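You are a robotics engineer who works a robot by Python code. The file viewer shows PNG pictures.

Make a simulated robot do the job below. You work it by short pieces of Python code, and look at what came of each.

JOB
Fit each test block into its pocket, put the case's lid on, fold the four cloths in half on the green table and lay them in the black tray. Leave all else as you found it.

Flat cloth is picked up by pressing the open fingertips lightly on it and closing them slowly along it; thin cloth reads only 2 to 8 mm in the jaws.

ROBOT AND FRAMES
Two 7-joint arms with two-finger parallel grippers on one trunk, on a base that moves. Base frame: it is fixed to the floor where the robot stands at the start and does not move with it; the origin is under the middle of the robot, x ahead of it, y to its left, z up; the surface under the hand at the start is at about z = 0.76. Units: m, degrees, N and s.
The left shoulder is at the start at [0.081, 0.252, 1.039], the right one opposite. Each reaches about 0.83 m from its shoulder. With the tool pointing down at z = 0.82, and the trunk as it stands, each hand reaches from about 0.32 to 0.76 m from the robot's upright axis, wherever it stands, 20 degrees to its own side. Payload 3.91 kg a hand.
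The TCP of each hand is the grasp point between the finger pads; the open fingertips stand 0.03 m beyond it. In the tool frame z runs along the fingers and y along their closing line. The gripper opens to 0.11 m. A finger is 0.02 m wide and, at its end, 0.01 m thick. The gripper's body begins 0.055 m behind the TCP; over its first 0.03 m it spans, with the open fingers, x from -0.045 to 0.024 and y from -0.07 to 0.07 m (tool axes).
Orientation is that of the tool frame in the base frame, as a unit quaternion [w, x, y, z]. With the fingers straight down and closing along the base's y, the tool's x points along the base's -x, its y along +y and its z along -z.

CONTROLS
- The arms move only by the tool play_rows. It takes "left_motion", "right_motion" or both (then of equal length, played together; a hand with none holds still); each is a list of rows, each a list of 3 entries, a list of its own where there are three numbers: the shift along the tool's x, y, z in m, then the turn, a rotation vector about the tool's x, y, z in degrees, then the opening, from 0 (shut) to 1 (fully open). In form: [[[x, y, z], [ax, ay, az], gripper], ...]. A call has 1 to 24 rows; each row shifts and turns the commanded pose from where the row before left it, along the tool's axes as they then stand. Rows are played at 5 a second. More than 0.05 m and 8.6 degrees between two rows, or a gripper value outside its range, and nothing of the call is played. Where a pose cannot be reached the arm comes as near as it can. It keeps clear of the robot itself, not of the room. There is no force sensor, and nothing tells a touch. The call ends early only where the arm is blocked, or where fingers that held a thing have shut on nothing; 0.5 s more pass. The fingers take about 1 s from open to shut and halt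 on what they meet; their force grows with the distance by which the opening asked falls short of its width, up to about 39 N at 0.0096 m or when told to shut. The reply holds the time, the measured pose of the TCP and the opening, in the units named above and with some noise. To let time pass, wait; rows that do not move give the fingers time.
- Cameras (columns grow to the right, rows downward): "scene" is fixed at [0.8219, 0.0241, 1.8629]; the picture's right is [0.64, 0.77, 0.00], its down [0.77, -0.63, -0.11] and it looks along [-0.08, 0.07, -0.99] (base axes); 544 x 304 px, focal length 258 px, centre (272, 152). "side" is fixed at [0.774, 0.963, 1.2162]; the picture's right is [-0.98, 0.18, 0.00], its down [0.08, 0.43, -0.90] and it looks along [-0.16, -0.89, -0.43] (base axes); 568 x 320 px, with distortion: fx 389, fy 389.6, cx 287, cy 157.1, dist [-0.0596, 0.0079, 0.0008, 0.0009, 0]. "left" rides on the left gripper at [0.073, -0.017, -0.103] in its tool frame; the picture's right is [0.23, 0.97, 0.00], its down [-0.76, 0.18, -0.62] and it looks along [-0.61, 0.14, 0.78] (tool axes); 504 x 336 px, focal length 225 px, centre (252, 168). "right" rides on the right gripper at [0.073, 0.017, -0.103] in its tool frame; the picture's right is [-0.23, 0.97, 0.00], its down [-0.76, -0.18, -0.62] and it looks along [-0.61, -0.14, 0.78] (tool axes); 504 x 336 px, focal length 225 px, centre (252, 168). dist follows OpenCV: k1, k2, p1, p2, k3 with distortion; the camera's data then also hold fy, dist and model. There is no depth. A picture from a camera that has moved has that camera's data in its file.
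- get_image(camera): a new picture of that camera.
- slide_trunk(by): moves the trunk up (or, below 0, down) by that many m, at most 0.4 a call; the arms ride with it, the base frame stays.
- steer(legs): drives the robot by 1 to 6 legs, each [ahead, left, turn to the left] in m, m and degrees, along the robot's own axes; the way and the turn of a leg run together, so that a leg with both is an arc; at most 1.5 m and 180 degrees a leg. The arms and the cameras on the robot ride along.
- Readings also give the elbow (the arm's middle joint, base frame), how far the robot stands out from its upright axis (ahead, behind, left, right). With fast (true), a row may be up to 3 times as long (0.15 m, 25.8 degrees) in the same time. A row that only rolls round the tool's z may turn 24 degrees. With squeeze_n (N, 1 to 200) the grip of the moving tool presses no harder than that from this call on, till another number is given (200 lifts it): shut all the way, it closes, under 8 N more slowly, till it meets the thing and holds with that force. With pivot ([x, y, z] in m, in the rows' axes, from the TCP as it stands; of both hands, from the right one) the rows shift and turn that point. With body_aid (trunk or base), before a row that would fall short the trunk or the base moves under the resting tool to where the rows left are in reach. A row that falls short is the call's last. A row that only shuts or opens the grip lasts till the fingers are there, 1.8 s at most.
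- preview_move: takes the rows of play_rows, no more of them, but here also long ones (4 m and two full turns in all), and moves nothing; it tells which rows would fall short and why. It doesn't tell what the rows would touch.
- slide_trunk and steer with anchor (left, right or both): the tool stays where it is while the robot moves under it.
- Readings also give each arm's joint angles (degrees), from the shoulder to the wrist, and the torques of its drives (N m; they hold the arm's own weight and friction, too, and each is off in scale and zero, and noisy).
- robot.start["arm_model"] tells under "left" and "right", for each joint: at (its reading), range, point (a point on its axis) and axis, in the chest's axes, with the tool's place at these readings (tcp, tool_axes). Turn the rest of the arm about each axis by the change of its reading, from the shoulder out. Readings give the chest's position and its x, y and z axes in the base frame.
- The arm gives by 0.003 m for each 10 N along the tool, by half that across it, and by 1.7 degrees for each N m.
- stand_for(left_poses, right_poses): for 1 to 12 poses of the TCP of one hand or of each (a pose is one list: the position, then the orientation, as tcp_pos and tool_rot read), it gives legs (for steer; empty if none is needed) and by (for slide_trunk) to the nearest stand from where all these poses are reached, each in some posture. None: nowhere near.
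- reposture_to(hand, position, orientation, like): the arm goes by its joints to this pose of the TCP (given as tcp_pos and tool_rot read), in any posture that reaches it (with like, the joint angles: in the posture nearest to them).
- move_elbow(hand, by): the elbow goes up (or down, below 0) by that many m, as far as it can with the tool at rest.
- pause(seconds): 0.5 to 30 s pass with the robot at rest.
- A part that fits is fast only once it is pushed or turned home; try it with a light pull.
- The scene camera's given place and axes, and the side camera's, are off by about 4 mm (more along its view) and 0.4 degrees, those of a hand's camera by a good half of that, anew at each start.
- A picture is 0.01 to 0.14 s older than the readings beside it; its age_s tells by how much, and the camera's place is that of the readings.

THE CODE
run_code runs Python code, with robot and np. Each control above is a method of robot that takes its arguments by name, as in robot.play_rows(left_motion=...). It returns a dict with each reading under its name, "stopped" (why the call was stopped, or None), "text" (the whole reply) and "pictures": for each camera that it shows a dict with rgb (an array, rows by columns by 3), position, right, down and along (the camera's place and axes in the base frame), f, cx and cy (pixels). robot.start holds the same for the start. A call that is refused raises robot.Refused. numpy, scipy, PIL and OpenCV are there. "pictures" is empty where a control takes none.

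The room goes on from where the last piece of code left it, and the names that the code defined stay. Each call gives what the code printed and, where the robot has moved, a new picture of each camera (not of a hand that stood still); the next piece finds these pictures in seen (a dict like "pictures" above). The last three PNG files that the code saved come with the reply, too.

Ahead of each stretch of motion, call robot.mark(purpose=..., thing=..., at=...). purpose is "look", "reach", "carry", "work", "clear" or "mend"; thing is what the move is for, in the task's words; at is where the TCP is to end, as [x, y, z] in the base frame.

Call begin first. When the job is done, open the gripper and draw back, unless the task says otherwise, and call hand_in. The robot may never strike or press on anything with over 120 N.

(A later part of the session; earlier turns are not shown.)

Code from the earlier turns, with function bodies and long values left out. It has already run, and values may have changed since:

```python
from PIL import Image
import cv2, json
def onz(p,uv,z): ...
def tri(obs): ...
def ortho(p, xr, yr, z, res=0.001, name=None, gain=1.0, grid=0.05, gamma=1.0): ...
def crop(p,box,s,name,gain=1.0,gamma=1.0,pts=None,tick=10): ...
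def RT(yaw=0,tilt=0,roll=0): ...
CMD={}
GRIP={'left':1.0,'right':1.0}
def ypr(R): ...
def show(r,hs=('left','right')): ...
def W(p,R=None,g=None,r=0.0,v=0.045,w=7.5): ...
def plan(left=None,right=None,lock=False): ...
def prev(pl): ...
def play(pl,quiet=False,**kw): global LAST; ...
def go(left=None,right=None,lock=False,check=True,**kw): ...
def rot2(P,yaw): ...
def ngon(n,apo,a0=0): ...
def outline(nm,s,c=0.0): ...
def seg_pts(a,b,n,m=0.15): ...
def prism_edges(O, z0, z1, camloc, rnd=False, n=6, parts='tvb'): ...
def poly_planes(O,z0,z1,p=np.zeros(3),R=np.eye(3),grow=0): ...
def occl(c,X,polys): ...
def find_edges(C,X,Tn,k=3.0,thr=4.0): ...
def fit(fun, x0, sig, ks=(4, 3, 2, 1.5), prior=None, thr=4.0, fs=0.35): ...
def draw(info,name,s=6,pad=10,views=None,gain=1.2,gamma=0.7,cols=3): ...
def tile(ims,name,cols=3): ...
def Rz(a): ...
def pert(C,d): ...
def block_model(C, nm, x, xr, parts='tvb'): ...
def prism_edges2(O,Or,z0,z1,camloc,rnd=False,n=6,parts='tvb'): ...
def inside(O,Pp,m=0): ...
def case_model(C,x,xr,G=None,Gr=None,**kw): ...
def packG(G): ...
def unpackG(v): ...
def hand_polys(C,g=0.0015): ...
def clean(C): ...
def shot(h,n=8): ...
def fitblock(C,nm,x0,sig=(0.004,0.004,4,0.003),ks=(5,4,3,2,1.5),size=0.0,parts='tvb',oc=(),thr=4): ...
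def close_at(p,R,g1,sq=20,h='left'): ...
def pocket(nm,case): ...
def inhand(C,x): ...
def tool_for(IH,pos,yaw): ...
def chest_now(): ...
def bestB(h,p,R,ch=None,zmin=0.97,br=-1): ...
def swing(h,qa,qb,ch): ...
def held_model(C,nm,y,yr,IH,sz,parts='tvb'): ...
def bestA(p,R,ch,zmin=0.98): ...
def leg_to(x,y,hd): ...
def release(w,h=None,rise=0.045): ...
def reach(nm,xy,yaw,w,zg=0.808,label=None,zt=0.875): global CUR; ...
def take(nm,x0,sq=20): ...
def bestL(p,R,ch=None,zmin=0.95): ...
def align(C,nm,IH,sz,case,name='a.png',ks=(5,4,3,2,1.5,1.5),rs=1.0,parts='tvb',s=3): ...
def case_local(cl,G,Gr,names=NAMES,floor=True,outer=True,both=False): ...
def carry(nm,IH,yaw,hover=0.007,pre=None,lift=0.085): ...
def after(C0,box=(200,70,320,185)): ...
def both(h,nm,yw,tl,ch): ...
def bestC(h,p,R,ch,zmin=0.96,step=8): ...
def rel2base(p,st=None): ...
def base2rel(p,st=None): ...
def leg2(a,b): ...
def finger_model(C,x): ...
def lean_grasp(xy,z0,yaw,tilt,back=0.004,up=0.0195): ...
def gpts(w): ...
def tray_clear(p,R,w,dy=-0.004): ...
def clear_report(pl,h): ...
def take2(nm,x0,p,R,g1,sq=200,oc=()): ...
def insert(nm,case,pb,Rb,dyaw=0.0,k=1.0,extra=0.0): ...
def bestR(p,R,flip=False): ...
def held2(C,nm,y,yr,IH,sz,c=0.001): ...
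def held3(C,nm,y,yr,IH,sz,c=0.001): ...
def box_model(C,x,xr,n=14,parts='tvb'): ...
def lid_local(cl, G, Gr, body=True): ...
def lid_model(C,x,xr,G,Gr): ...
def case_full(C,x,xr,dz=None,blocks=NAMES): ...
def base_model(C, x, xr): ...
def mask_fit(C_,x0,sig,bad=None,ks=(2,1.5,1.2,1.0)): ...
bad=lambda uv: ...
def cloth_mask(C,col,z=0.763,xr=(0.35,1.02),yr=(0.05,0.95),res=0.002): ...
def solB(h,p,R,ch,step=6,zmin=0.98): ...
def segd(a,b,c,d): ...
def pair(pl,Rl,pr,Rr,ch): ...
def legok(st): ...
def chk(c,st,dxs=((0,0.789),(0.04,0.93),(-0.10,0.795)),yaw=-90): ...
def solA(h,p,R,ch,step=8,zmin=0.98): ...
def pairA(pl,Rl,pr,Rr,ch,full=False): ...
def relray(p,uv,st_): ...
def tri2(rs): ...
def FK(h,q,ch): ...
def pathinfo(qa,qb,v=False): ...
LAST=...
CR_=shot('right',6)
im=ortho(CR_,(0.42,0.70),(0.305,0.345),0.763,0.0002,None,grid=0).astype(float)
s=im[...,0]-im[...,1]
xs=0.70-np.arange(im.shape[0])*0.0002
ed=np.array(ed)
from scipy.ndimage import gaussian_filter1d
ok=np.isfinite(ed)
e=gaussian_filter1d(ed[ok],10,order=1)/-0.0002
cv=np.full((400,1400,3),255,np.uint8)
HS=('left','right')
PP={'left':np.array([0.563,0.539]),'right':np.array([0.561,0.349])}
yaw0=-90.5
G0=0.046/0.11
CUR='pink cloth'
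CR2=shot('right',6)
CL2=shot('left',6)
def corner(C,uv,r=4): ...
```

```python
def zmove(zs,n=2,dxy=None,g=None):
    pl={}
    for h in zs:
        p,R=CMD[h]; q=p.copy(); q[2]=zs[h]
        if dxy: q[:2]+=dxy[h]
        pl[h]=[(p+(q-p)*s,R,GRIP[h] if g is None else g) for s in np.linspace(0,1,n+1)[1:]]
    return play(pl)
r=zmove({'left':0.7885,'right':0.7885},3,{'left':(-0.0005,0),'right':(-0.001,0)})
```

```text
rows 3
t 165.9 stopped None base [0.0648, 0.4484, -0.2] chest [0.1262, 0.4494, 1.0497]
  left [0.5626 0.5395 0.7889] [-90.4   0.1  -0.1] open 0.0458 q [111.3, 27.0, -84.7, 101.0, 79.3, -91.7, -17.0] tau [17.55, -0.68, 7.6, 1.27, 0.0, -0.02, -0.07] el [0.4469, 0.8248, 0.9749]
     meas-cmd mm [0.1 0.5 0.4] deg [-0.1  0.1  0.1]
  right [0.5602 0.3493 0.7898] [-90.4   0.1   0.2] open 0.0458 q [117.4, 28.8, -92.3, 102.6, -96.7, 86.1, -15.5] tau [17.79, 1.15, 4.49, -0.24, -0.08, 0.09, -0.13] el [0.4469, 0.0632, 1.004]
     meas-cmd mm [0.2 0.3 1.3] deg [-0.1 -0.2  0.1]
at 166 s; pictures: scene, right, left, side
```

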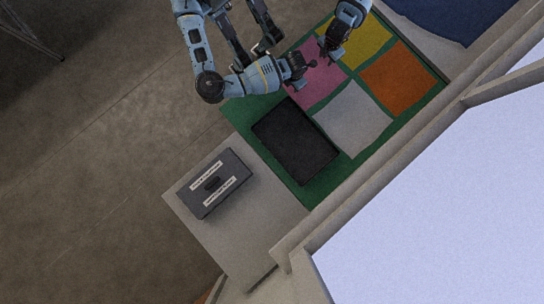

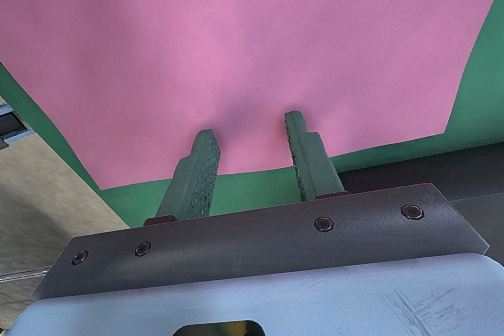

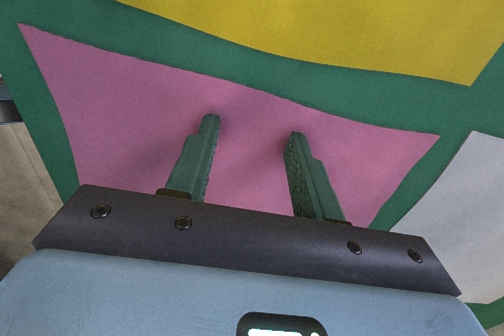

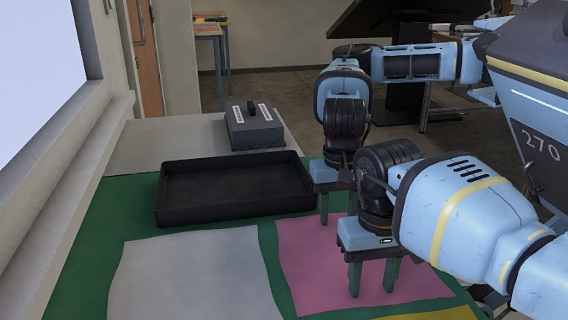

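```python
r=zmove({'left':0.7865},1); show(r,('right',))
```

```text
rows 1
t 166.3 stopped None base [0.0648, 0.4484, -0.2] chest [0.1261, 0.4494, 1.0497]
  left [0.5627 0.5394 0.7886] [-90.4   0.1  -0.1] open 0.0458 q [111.2, 26.9, -84.7, 100.9, 79.2, -91.7, -17.1] tau [15.96, -0.64, 6.49, 0.7, -0.05, 0.06, -0.11] el [0.4469, 0.8248, 0.9749]
     meas-cmd mm [0.2 0.4 2.1] deg [-0.1  0.1  0.1]
t 166.3 stopped None base [0.0648, 0.4484, -0.2] chest [0.1261, 0.4494, 1.0497]
  right [0.5602 0.3492 0.7897] [-90.4   0.1   0.2] open 0.0458 q [117.4, 28.8, -92.3, 102.6, -96.7, 86.1, -15.5] tau [17.59, 1.58, 4.24, -0.18, -0.18, 0.14, -0.12] el [0.4469, 0.0632, 1.004]
     meas-cmd mm [0.2 0.2 1.2] deg [-0.1 -0.2  0.1]
at 166 s; pictures: scene, side
```

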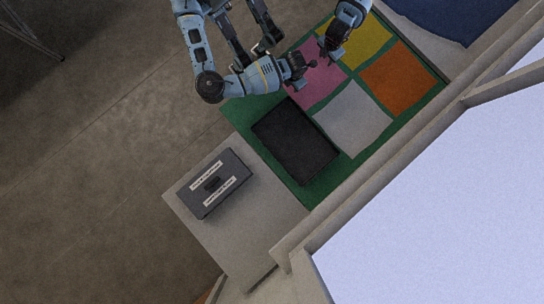

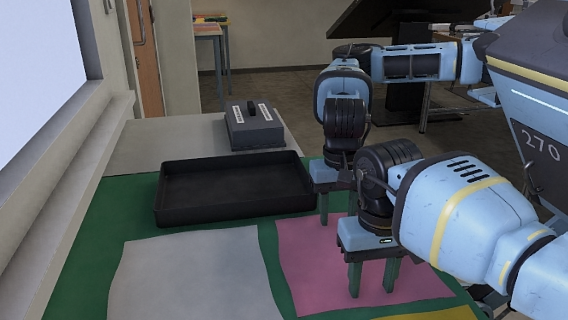

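```python
def shut(ws=(0.040,0.034,0.028,0.022,0.015,0.008,0.0),hs=HS):
    return play({h:[(CMD[h][0],CMD[h][1],w/0.11) for w in ws] for h in hs})
robot.mark(purpose='work',thing=CUR,at=CMD['right'][0].tolist())
r=shut()
```

```text
rows 7
t 178.6 stopped None base [0.0648, 0.4484, -0.2] chest [0.1259, 0.4494, 1.0497]
  left [0.5618 0.5387 0.7886] [-90.6   0.2  -0.2] open 0.0 q [111.1, 26.9, -84.6, 100.9, 79.3, -91.7, -17.3] tau [16.03, 1.19, 6.29, 0.82, -0.34, -0.11, -0.1] el [0.4469, 0.825, 0.974]
     meas-cmd mm [-0.7 -0.3  2.1] deg [-0.2  0.2 -0.1]
  right [0.5596 0.3487 0.7898] [-90.4  -0.1   0.2] open 0.0022 q [117.3, 29.0, -92.2, 102.8, -96.8, 85.9, -15.5] tau [16.78, 0.09, 3.81, 0.19, 0.04, 0.08, 0.0] el [0.446, 0.0619, 1.0042]
     meas-cmd mm [-0.4 -0.3  1.3] deg [ 0.1 -0.2  0.1]
at 179 s; pictures: scene, right, left, side
```

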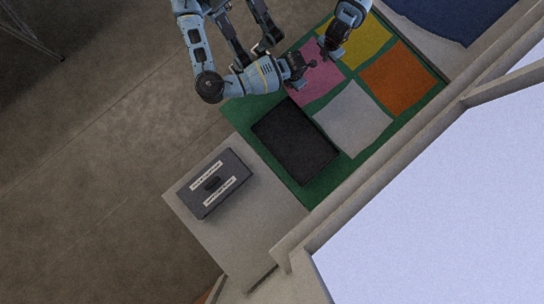

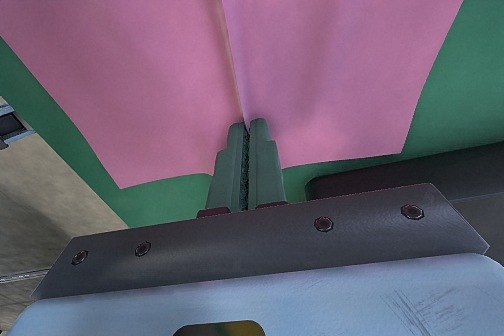

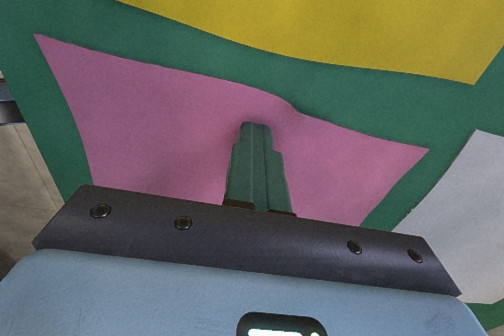

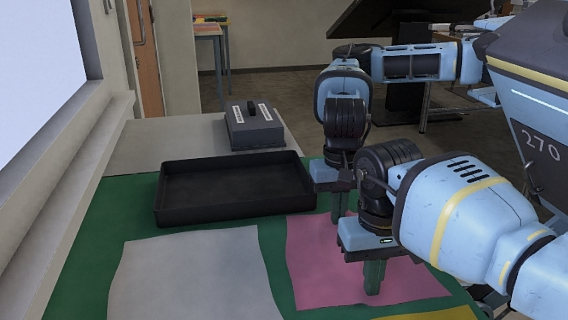

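```python
CR3=shot('right',6); CL3=shot('left',6); D1=shot('side',6)
a=crop(CR3,(150,0,350,220),4,None,gain=1.2,tick=0); b=crop(CL3,(160,40,360,220),4,None,gain=1.2,tick=0)
tile([a,b],'a.png',2)
crop(D1,(270,190,470,320),6,'b.png',tick=0)
for z in(0.762,):
    print(z,'R',[onz(CR3,corner(CR3,u),z)[:2].round(4) for u in((120,188),(402,152))],'L',[onz(CL3,corner(CL3,u),z)[:2].round(4) for u in((33,33),(429,149))])
```

```text
0.762 R [array([0.4472, 0.3259]), array([0.6587, 0.3096])] L [array([0.4408, 0.5706]), array([0.6842, 0.5526])]
at 179 s; pictures: a.png, b.png
```

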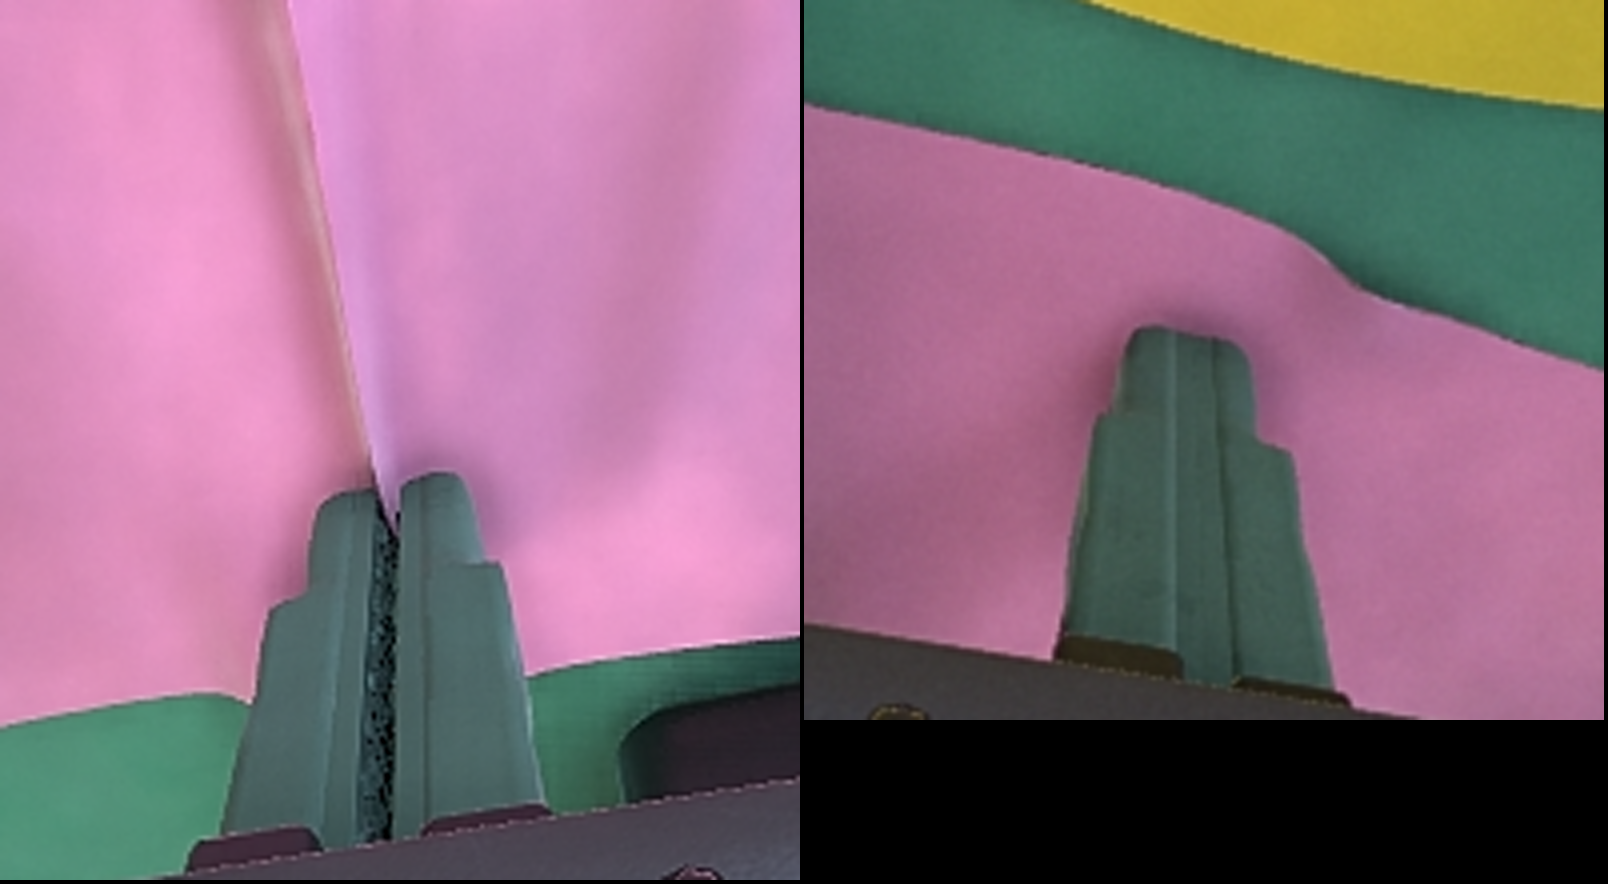

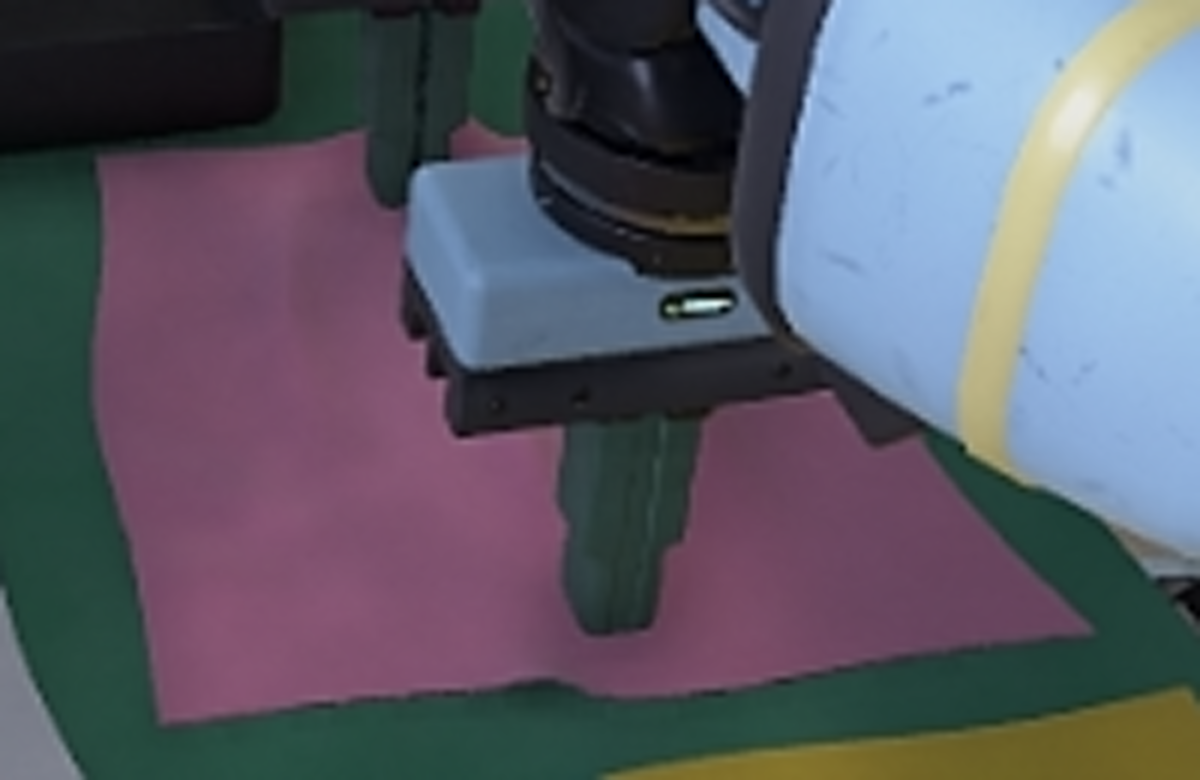

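```python
p,R=CMD['left']
robot.mark(purpose='mend',thing=CUR,at=[0.5635,0.535,0.787])
q=np.array([0.5635,0.535,0.799])
r=play({'left':[(p+[0,0,0.009],R,0.0),(np.array([0.563,0.537,0.800]),R,0.028/0.11),(q,R,0.054/0.11),(q+[0,0,-0.001],R,0.054/0.11)]})
```

```text
rows 4
t 179.9 stopped None base [0.0648, 0.4484, -0.2] chest [0.1262, 0.4495, 1.0497]
  left [0.5631 0.535  0.7984] [-90.6   0.2  -0.2] open 0.0536 q [111.9, 26.2, -83.9, 100.6, 80.1, -92.7, -17.1] tau [17.52, -0.13, 7.72, 1.3, -0.03, 0.03, -0.02] el [0.449, 0.8219, 0.9781]
     meas-cmd mm [-0.4  0.   0.4] deg [-0.2  0.2 -0.1]
at 180 s; pictures: scene, left, side
```

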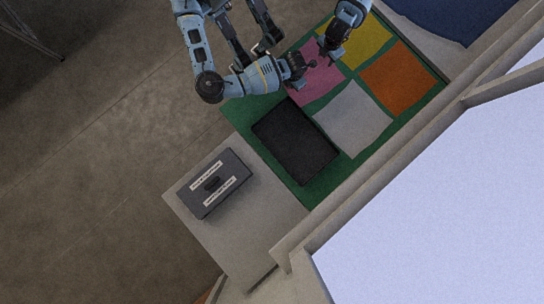

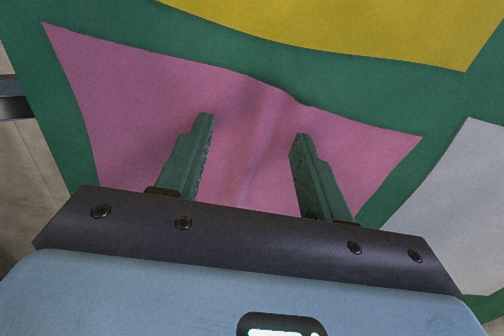

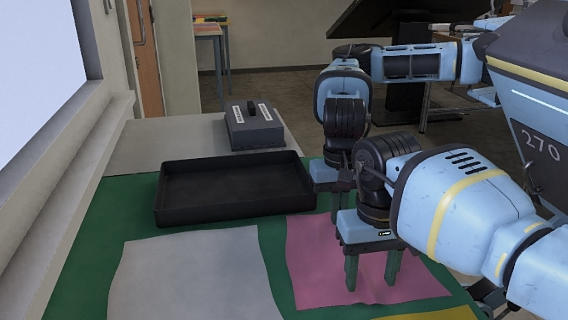

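```python
def press_close(zs,n=10,nd=2):
    pl={}
    for h,z in zs.items():
        p,R=CMD[h]; g=GRIP[h]; q=p.copy(); q[2]=z+0.0005
        rows=[(p+(q-p)*s,R,g) for s in np.linspace(0,1,nd+1)[1:]] if nd else []
        rows+=[(q+[0,0,-0.0001],R,g)]
        rows+=[(q+[0,0,-0.0001-0.001*s],R,g*(1-s)) for s in np.linspace(0,1,n+1)[1:]]
        pl[h]=rows
    return play(pl)
r=press_close({'left':0.7868})
```

```text
rows 13
t 188.3 stopped None base [0.0648, 0.4484, -0.2] chest [0.1258, 0.4494, 1.0497]
  left [0.5626 0.5345 0.7885] [-90.3   0.   -0.3] open 0.0076 q [110.9, 26.0, -84.3, 100.1, 79.2, -92.2, -16.9] tau [16.28, 0.53, 6.72, 0.31, -0.59, -0.05, -0.12] el [0.4481, 0.82, 0.9729]
     meas-cmd mm [-0.9 -0.5  2.3] deg [0.  0.3 0.2]
at 188 s; pictures: scene, left, side
```

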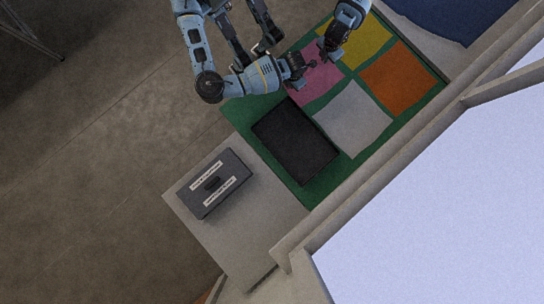

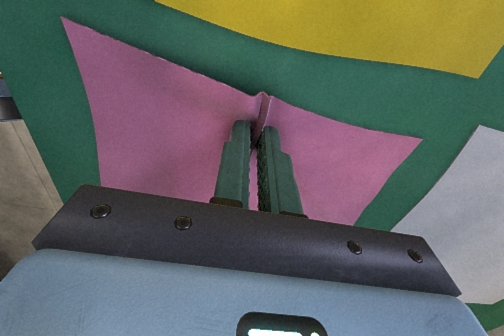

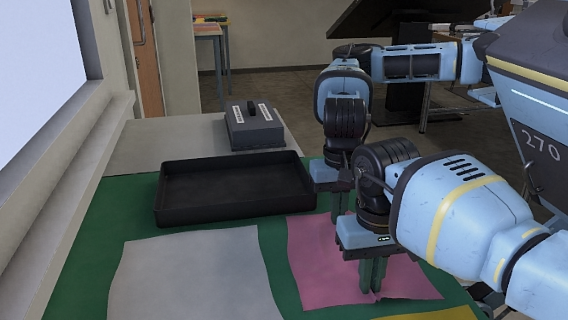

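```python
CR3=shot('right',6); CL3=shot('left',6); D1=shot('side',6)
a=crop(CR3,(150,0,350,220),4,None,gain=1.2,tick=0); b=crop(CL3,(160,40,360,220),4,None,gain=1.3,tick=0)
tile([a,b],'a.png',2)
crop(D1,(270,190,470,320),6,'b.png',tick=0,gain=1.3)
a=ortho(CR3,(0.42,0.70),(0.28,0.45),0.762,0.0005,None,grid=0.02);b=ortho(CL3,(0.42,0.70),(0.45,0.62),0.762,0.0005,None,grid=0.02); tile([b,a],'c.png',2)
print('L',[onz(CL3,corner(CL3,u),0.762)[:2].round(4) for u in((60,15),(423,139))])
```

```text
L [array([0.4569, 0.5764]), array([0.6748, 0.5553])]
at 188 s; pictures: a.png, b.png, c.png
```

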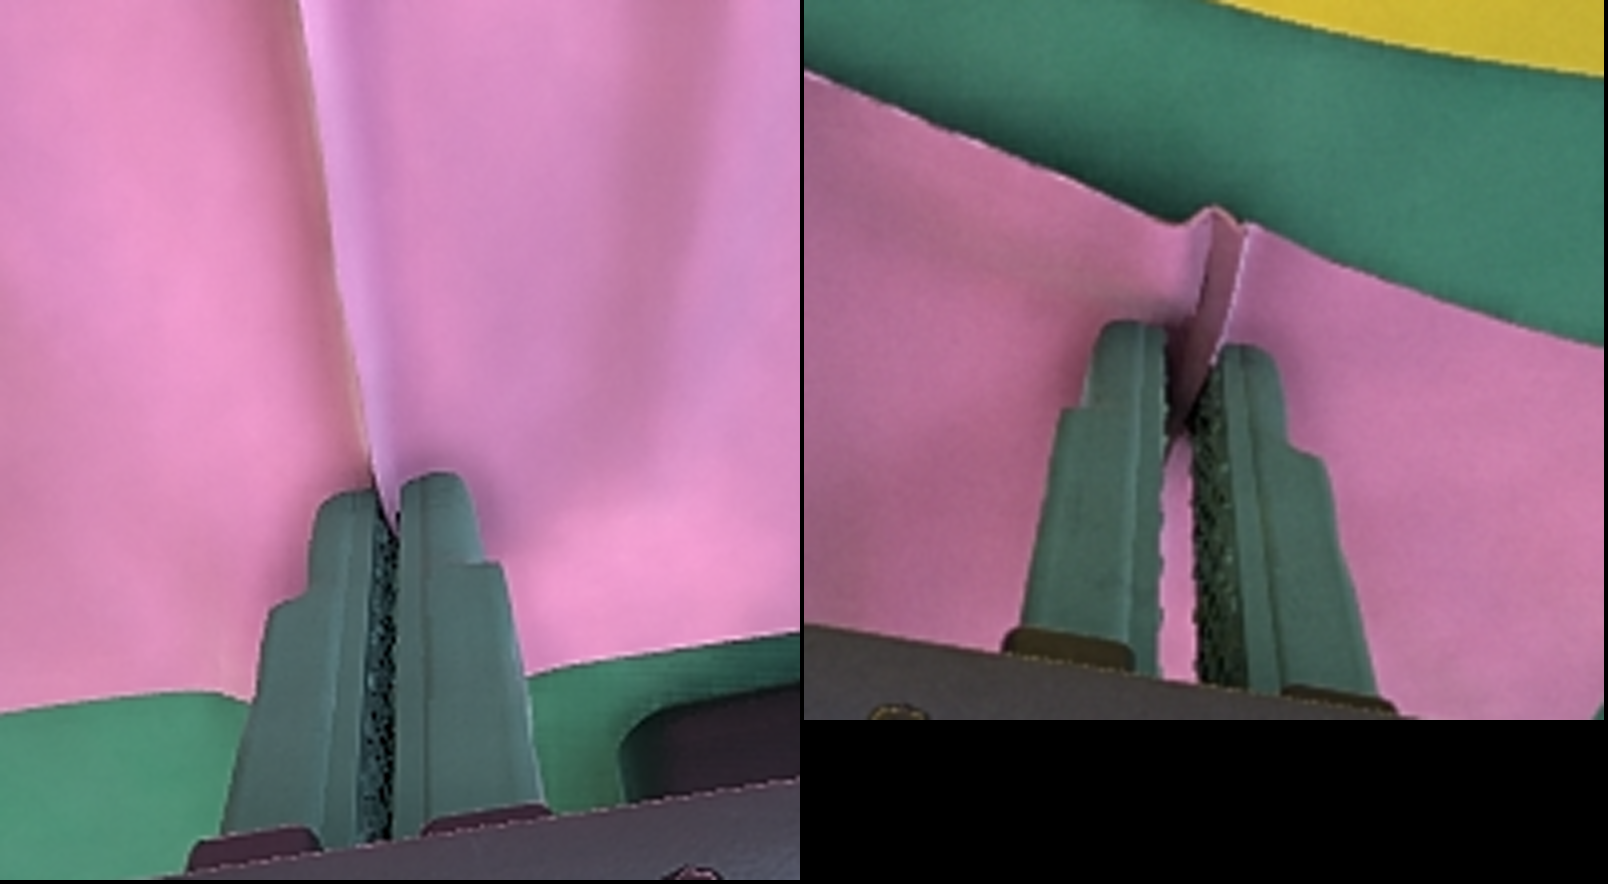

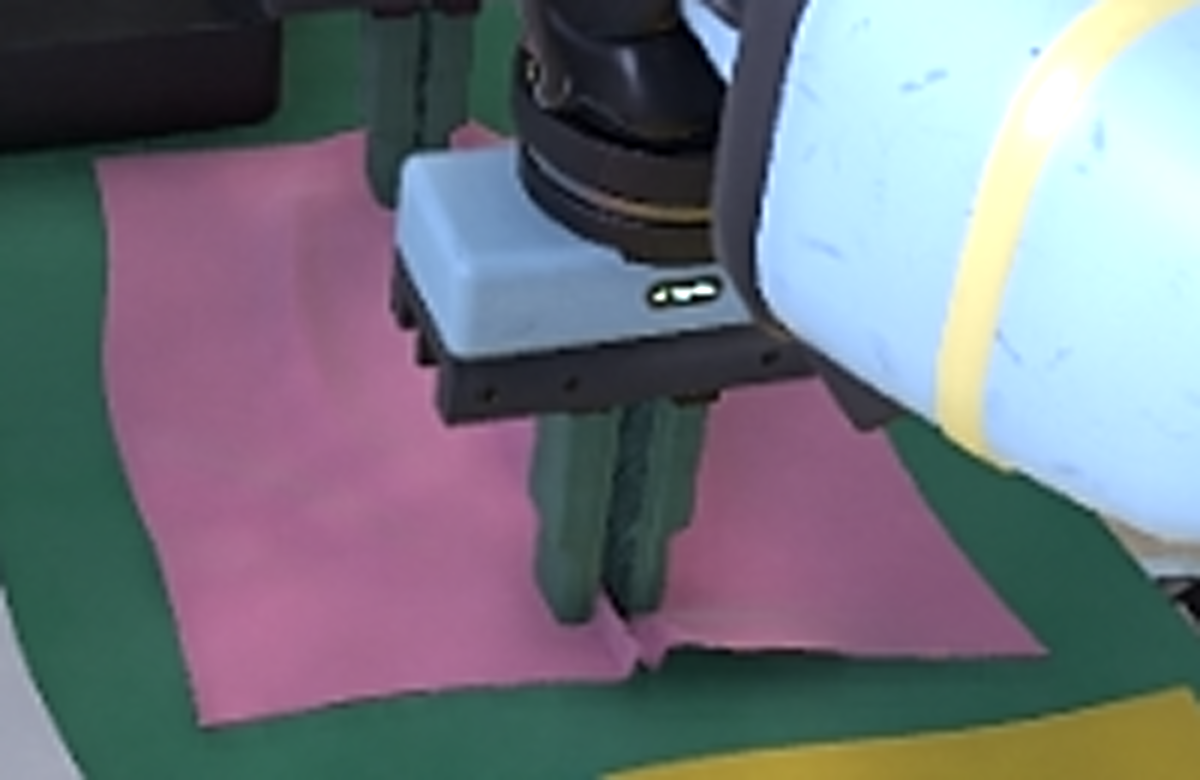

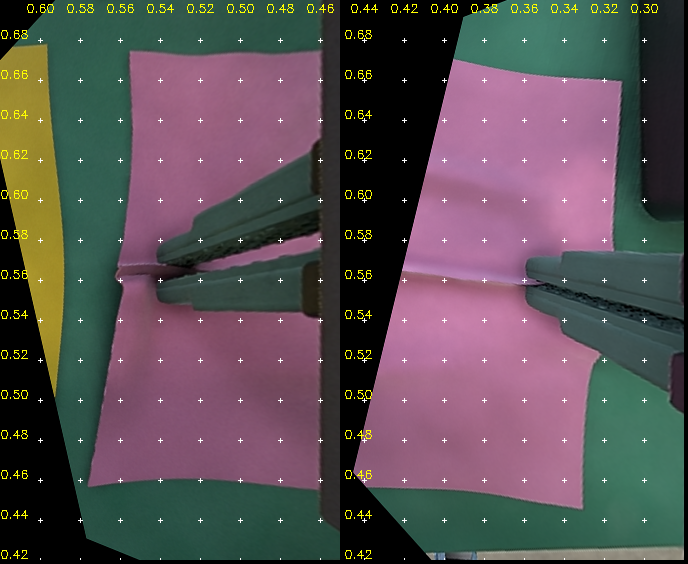

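```python
P0={h:CMD[h][0].copy() for h in HS}
def both(ds,g=None,Rs=None,base=None,**kw):
    # ds: list of (offset, dict of W args)
    b=base or {h:CMD[h][0] for h in HS}
    wp={h:[W(np.r_[b[h][:2]+np.array(d[:2]),d[2]],(k.get('R',CMD[h][1])),k.get('g',GRIP[h]),r=k.get('r',0.0),v=k.get('v',0.02)) for d,k in ds] for h in HS}
    return go(left=wp['left'],right=wp['right'],lock=True,**kw)
robot.mark(purpose='work',thing=CUR,at=[0.595,0.349,0.912])
r=both([((0.0,0,0.85),dict(r=0.04,v=0.015)),((0.035,0,0.912),dict(v=0.018))],base=P0)
```

```text
rows 10
t 190.8 stopped None base [0.0648, 0.4484, -0.2] chest [0.1264, 0.4494, 1.05]
  left [0.5987 0.5349 0.9119] [-90.3   0.2  -0.3] open 0.0022 q [122.4, 22.9, -77.6, 91.5, 89.6, -101.9, -21.8] tau [18.69, 0.4, 7.71, 0.55, -0.09, -0.04, -0.03] el [0.461, 0.8041, 1.039]
     meas-cmd mm [ 0.2 -0.1 -0.1] deg [-0.2  0.3  0.2]
  right [0.5954 0.3488 0.9121] [-90.5  -0.1   0.1] open 0.0022 q [128.1, 26.3, -85.3, 93.9, -85.6, 96.3, -21.5] tau [20.39, -0.69, 5.01, -0.91, -0.05, 0.03, -0.08] el [0.453, 0.0769, 1.066]
     meas-cmd mm [ 0.4 -0.2  0.1] deg [ 0.1 -0.1  0. ]
at 191 s; pictures: scene, right, left, side
```

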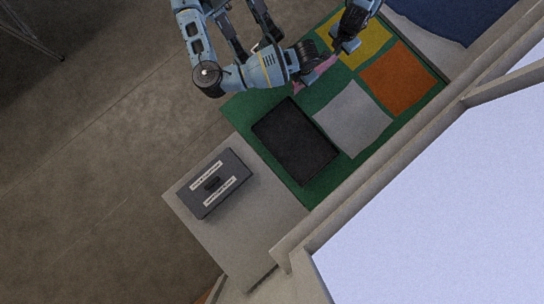

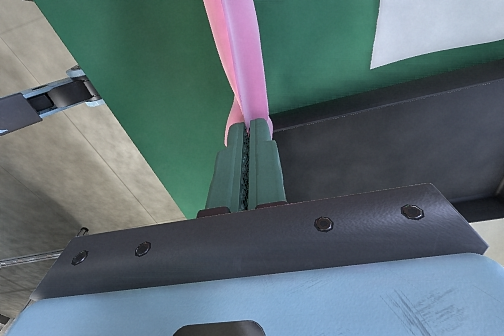

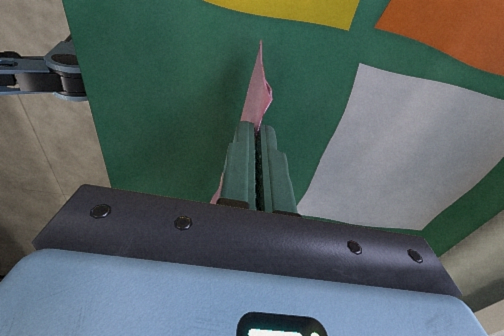

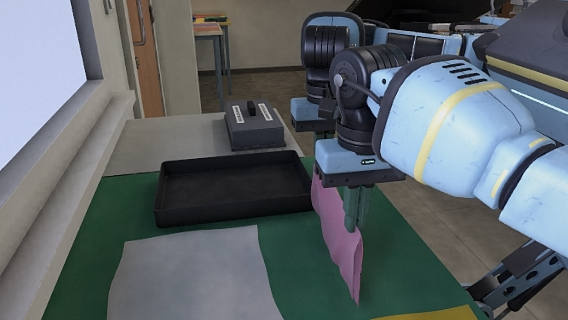

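```python
CR3=shot('right',6); CL3=shot('left',6); D1=shot('side',6)
a=crop(CR3,(180,0,320,160),5,None,gain=1.1); b=crop(CL3,(190,20,330,180),5,None,gain=1.2)
tile([a,b],'a.png',2)
crop(D1,(290,160,400,320),6,'b.png',gain=1.3)
print(tri([(CL3,np.array((261,41.))),(D1,np.array((358,305.)))]))
```

```text
(array([0.5976, 0.5711, 0.7741]), [array([-0., -0.]), array([-0., -0.])])
at 192 s; pictures: a.png, b.png
```

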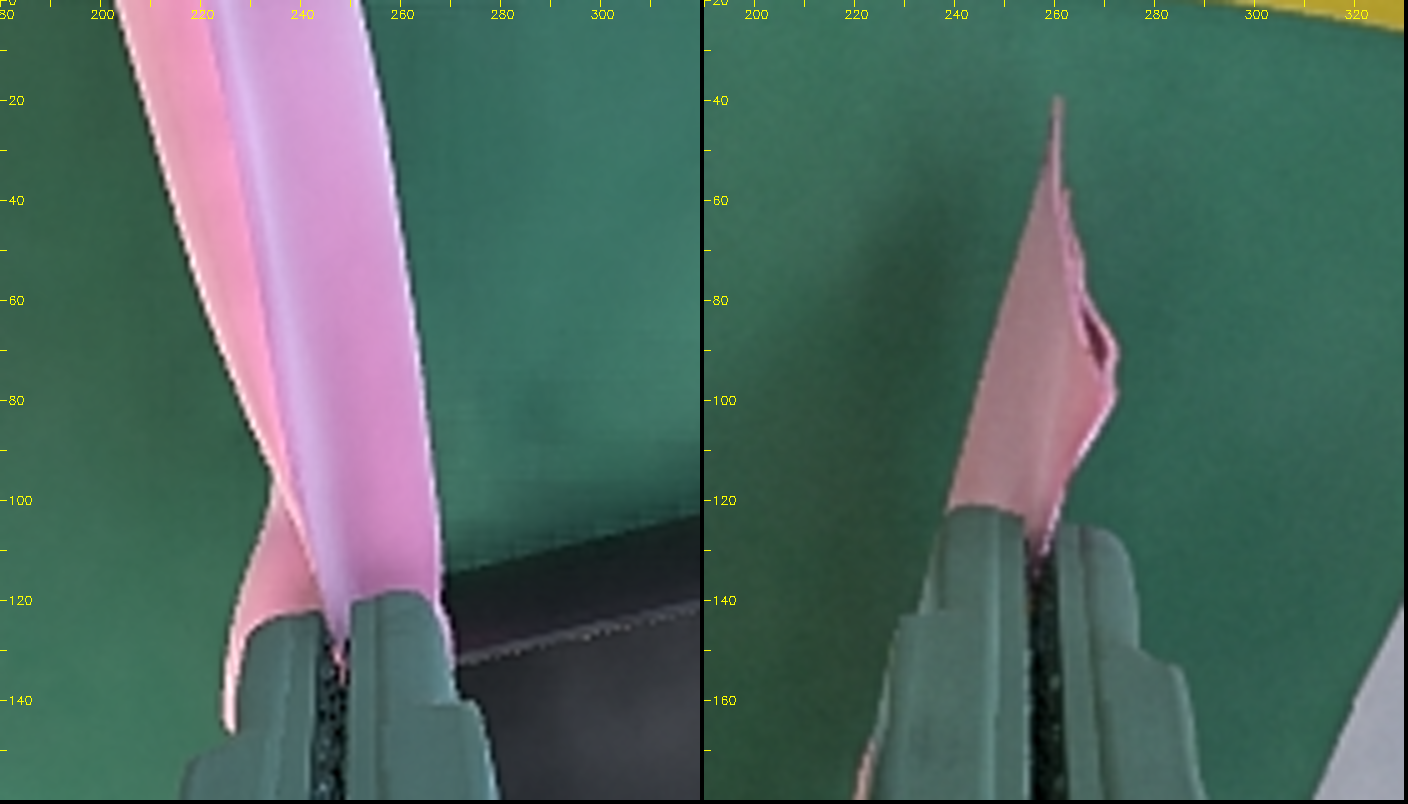

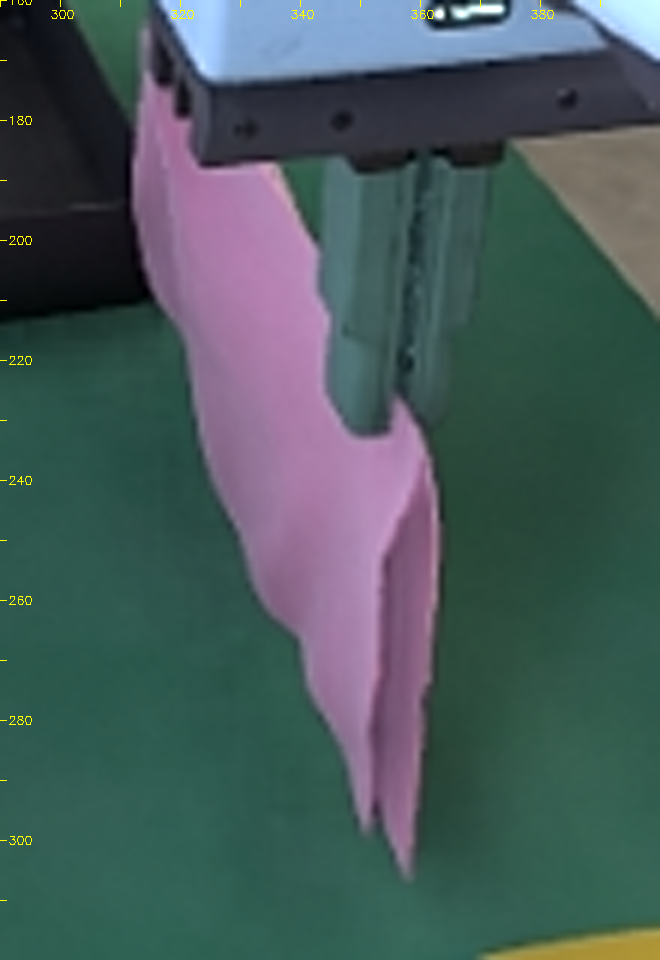

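```python
robot.mark(purpose='work',thing=CUR,at=[0.462,0.349,0.797])
r=both([((-0.005,0,0.884),dict(r=0.02,v=0.018)),((-0.085,0,0.803),dict(r=0.012,v=0.018)),((-0.100,0,0.7965),dict(v=0.012))],base=P0)
```

```text
rows 12
t 195.5 stopped None base [0.0648, 0.4484, -0.2] chest [0.126, 0.4494, 1.0508]
  left [0.464  0.5353 0.7973] [-90.3   0.   -0.2] open 0.0022 q [109.5, 30.1, -84.9, 121.5, 78.7, -94.6, 0.2] tau [14.61, -0.09, 6.28, 1.22, 0.13, -0.17, -0.08] el [0.4381, 0.8419, 0.969]
     meas-cmd mm [0.5 0.3 0.8] deg [0.  0.2 0.2]
  right [0.4603 0.3488 0.7967] [-90.4   0.2   0. ] open 0.0022 q [117.2, 32.8, -93.3, 123.6, -98.3, 87.4, 1.5] tau [16.37, 1.09, 4.63, -0.2, 0.01, 0.11, -0.12] el [0.4361, 0.0419, 1.0051]
     meas-cmd mm [ 0.3 -0.2  0.2] deg [-0.2  0.   0.1]
at 196 s; pictures: scene, right, left, side
```

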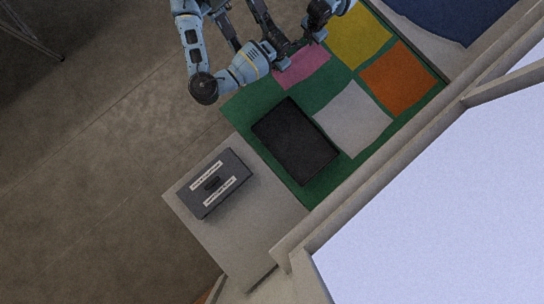

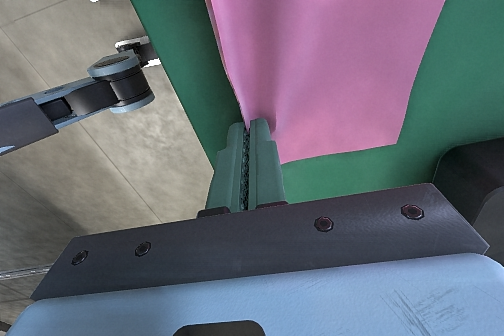

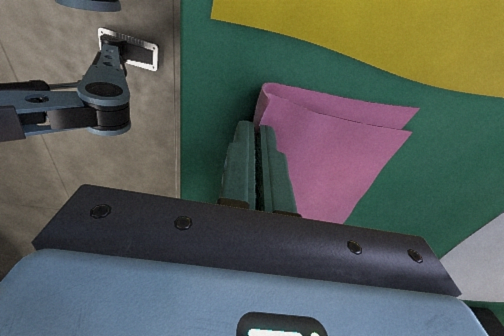

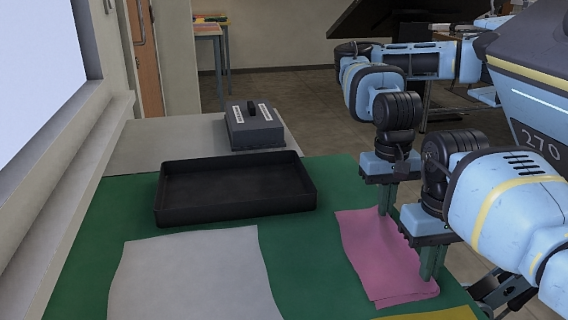

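```python
CR3=shot('right',6); CL3=shot('left',6); D1=shot('side',6)
a=ortho(CR3,(0.42,0.62),(0.28,0.45),0.764,0.0003,None,grid=0.02);b=ortho(CL3,(0.42,0.62),(0.45,0.62),0.764,0.0003,None,grid=0.02,gain=1.3); tile([b,a],'c.png',2)
crop(D1,(320,190,460,320),7,'b.png',gain=1.3)
```

```text
at 196 s; pictures: c.png, b.png
```

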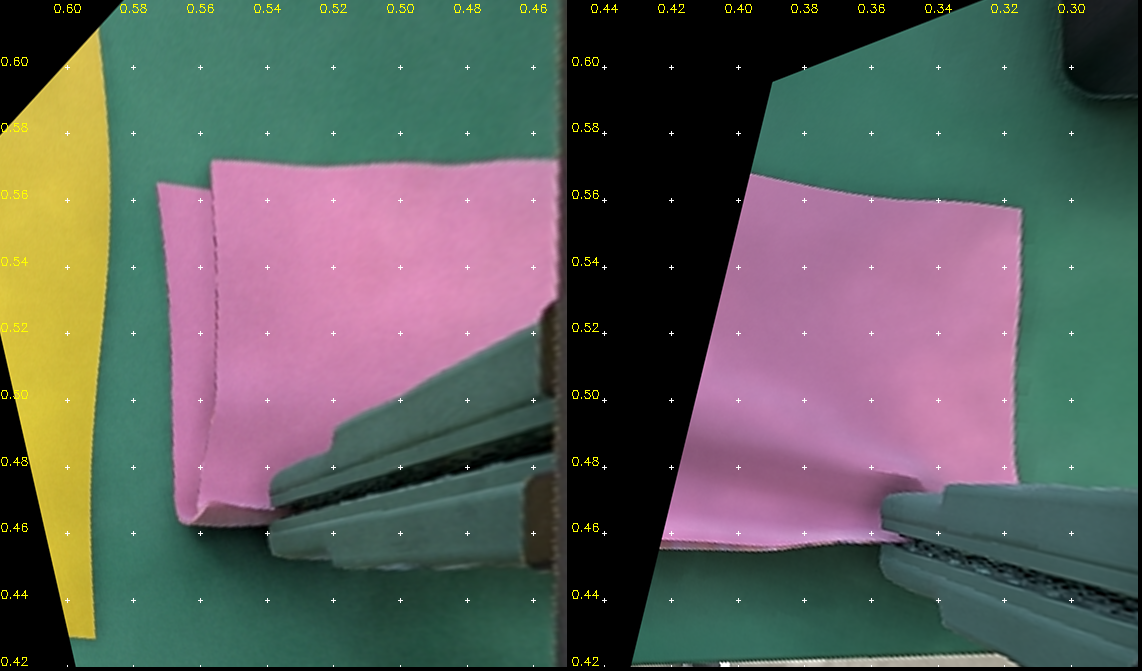

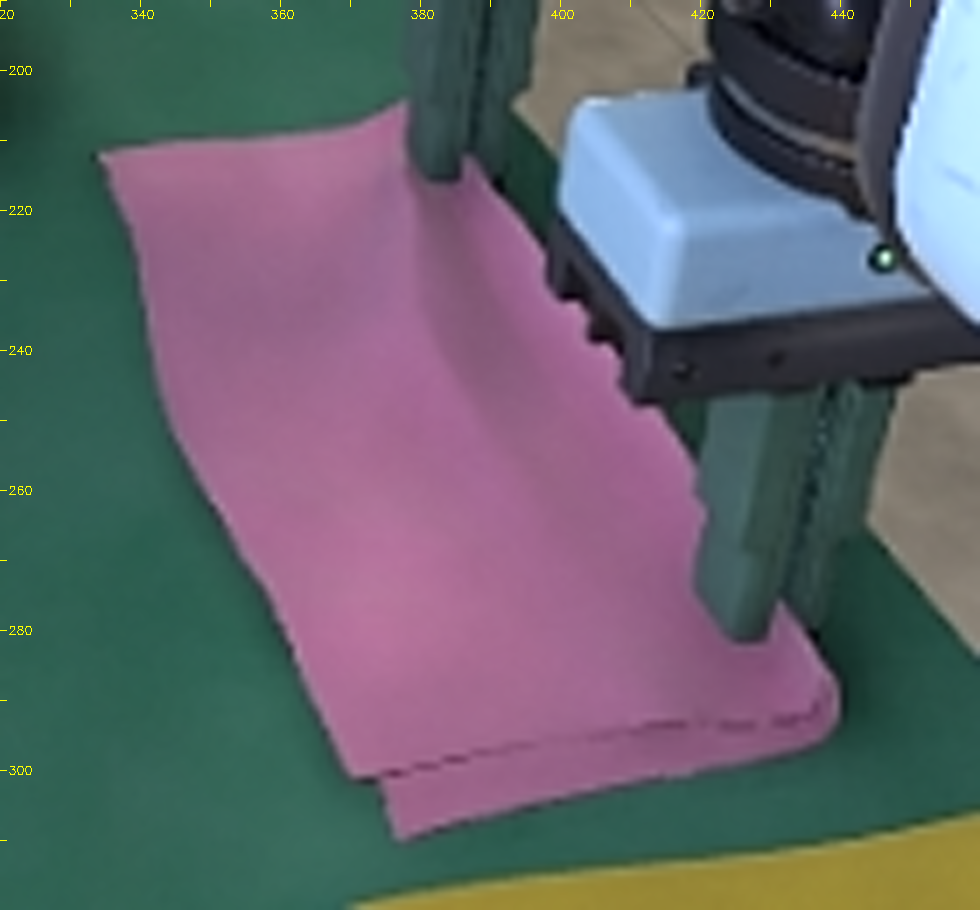

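```python
def letgo(out,ready,g1=0.036,g2=0.05,Rs=None,**kw):
    # out: unit xy of the outward direction; ready: {h:pos}
    o=np.r_[out,0]; pl0={}; old=dict(CMD); oldg=dict(GRIP)
    for h in HS:
        p,R=CMD[h]
        pl0[h]=[(p+o*0.001,R,0.018/0.11),(p+o*0.004,R,g1/0.11),(p+o*0.009+[0,0,0.002],R,g1/0.11),(p+o*0.015+[0,0,0.010],R,g1/0.11)]
        CMD[h]=pl0[h][-1][:2]; GRIP[h]=g1/0.11
    try:
        pl1=plan(**{h:[W(CMD[h][0]+[0,0,0.04],CMD[h][1],g1/0.11,r=0.03,v=0.03),W(ready[h],(Rs or {}).get(h,CMD[h][1]),g2/0.11,v=0.04)] for h in HS},lock=True)
    finally:
        CMD.update(old); GRIP.update(oldg)
    pl={h:pl0[h]+pl1[h] for h in HS}
    t=prev(pl)
    if 'every row is in reach' not in t: raise RuntimeError(t)
    return play(pl,**kw)
st=LAST['robot x, y, heading']
ready={'left':rel2base([0.498,0.097,0.87]),'right':rel2base([0.503,-0.093,0.87])}
robot.mark(purpose='clear',thing=CUR,at=ready['right'].tolist())
r=letgo((-1,0),ready)
```

```text
rows 10
t 198.2 stopped None base [0.0647, 0.4484, -0.2] chest [0.1261, 0.4493, 1.0504]
  left [0.5628 0.5443 0.8696] [-90.4   0.2  -0.3] open 0.0488 q [117.3, 27.3, -78.7, 102.1, 86.6, -99.4, -16.4] tau [18.68, 0.37, 7.85, 0.82, -0.03, -0.02, -0.03] el [0.4509, 0.828, 1.0109]
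     meas-cmd mm [-0.3  0.6 -0.4] deg [-0.2  0.3  0.1]
  right [0.5677 0.3527 0.869 ] [-90.5   0.1  -0.1] open 0.049 q [125.0, 28.0, -88.5, 101.1, -88.2, 92.0, -16.4] tau [19.7, 0.35, 5.21, -0.54, -0.08, -0.07, -0.04] el [0.451, 0.068, 1.048]
     meas-cmd mm [ 0.2 -0.9 -1. ] deg [-0.1  0.1  0. ]
at 198 s; pictures: scene, right, left, side
```

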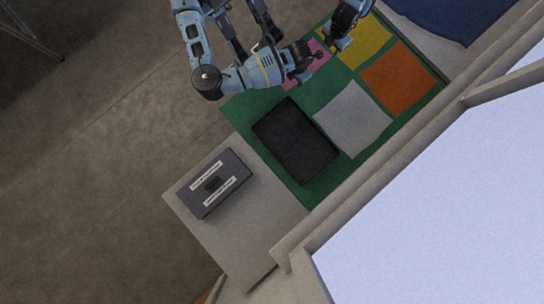

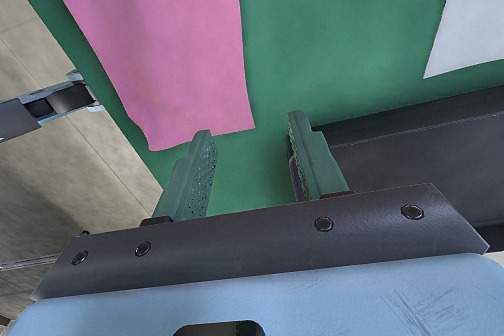

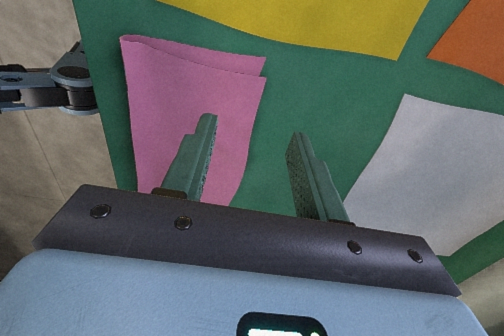

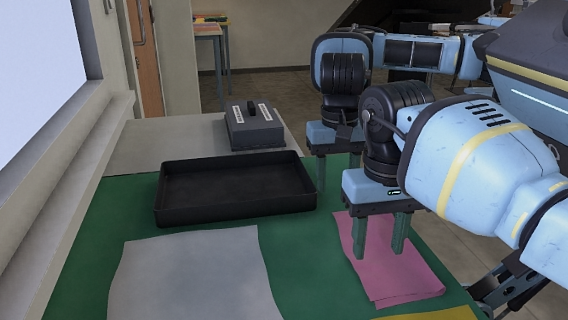

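```python
CR3=shot('right',6); CL3=shot('left',6); D1=shot('side',6)
PINK_R,PINK_L=CR3,CL3
a=ortho(CR3,(0.42,0.62),(0.28,0.45),0.764,0.0003,None,grid=0.02);b=ortho(CL3,(0.42,0.62),(0.45,0.62),0.764,0.0003,None,grid=0.02,gain=1.3); tile([b,a],'c.png',2)
crop(D1,(320,190,460,320),7,'b.png',gain=1.3)
def bodyok(st_): return st_[0]+0.012*np.cos(np.radians(st_[2]))+0.17*abs(np.sin(np.radians(st_[2])))<0.392
res=[]
for x in np.arange(0.14,0.36,0.03):
  for y in np.arange(0.45,0.8,0.04):
    for hd in(-10,0,10,20,30):
        s_=(round(x,2),round(y,2),hd)
        if legok(s_) and bodyok(s_):
            o=chk('orange',s_,((0,0.789),(0.02,0.912),(-0.10,0.797)))[1]; res.append((min(min(a[:2]) for a in o),s_,o))
res.sort(key=lambda a:-a[0])
for a in res[:10]: print(a)
```

```text
(30, (np.float64(0.26), np.float64(0.49), 20), [(37, 36, np.float64(0.198)), (30, 30, np.float64(0.198)), (38, 37, np.float64(0.198))])
(30, (np.float64(0.32), np.float64(0.53), 20), [(38, 39, np.float64(0.198)), (30, 30, np.float64(0.198)), (37, 32, np.float64(0.198))])
(29, (np.float64(0.26), np.float64(0.53), 20), [(35, 39, np.float64(0.198)), (29, 29, np.float64(0.198)), (39, 38, np.float64(0.198))])
(29, (np.float64(0.29), np.float64(0.49), 20), [(38, 37, np.float64(0.198)), (30, 29, np.float64(0.198)), (38, 37, np.float64(0.198))])
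(29, (np.float64(0.32), np.float64(0.45), 20), [(38, 32, np.float64(0.198)), (29, 29, np.float64(0.198)), (38, 30, np.float64(0.198))])
(29, (np.float64(0.32), np.float64(0.49), 20), [(37, 37, np.float64(0.198)), (29, 30, np.float64(0.198)), (38, 36, np.float64(0.198))])
(28, (np.float64(0.29), np.float64(0.45), 20), [(39, 31, np.float64(0.198)), (29, 28, np.float64(0.198)), (38, 31, np.float64(0.198))])
(27, (np.float64(0.2), np.float64(0.61), 10), [(34, 35, np.float64(0.198)), (27, 30, np.float64(0.198)), (38, 40, np.float64(0.198))])
(27, (np.float64(0.26), np.float64(0.45), 20), [(37, 29, np.float64(0.198)), (29, 27, np.float64(0.198)), (37, 32, np.float64(0.198))])
(27, (np.float64(0.29), np.float64(0.53), 10), [(37, 29, np.float64(0.198)), (29, 27, np.float64(0.198)), (33, 31, np.float64(0.198))])
at 198 s; pictures: c.png, b.png
```

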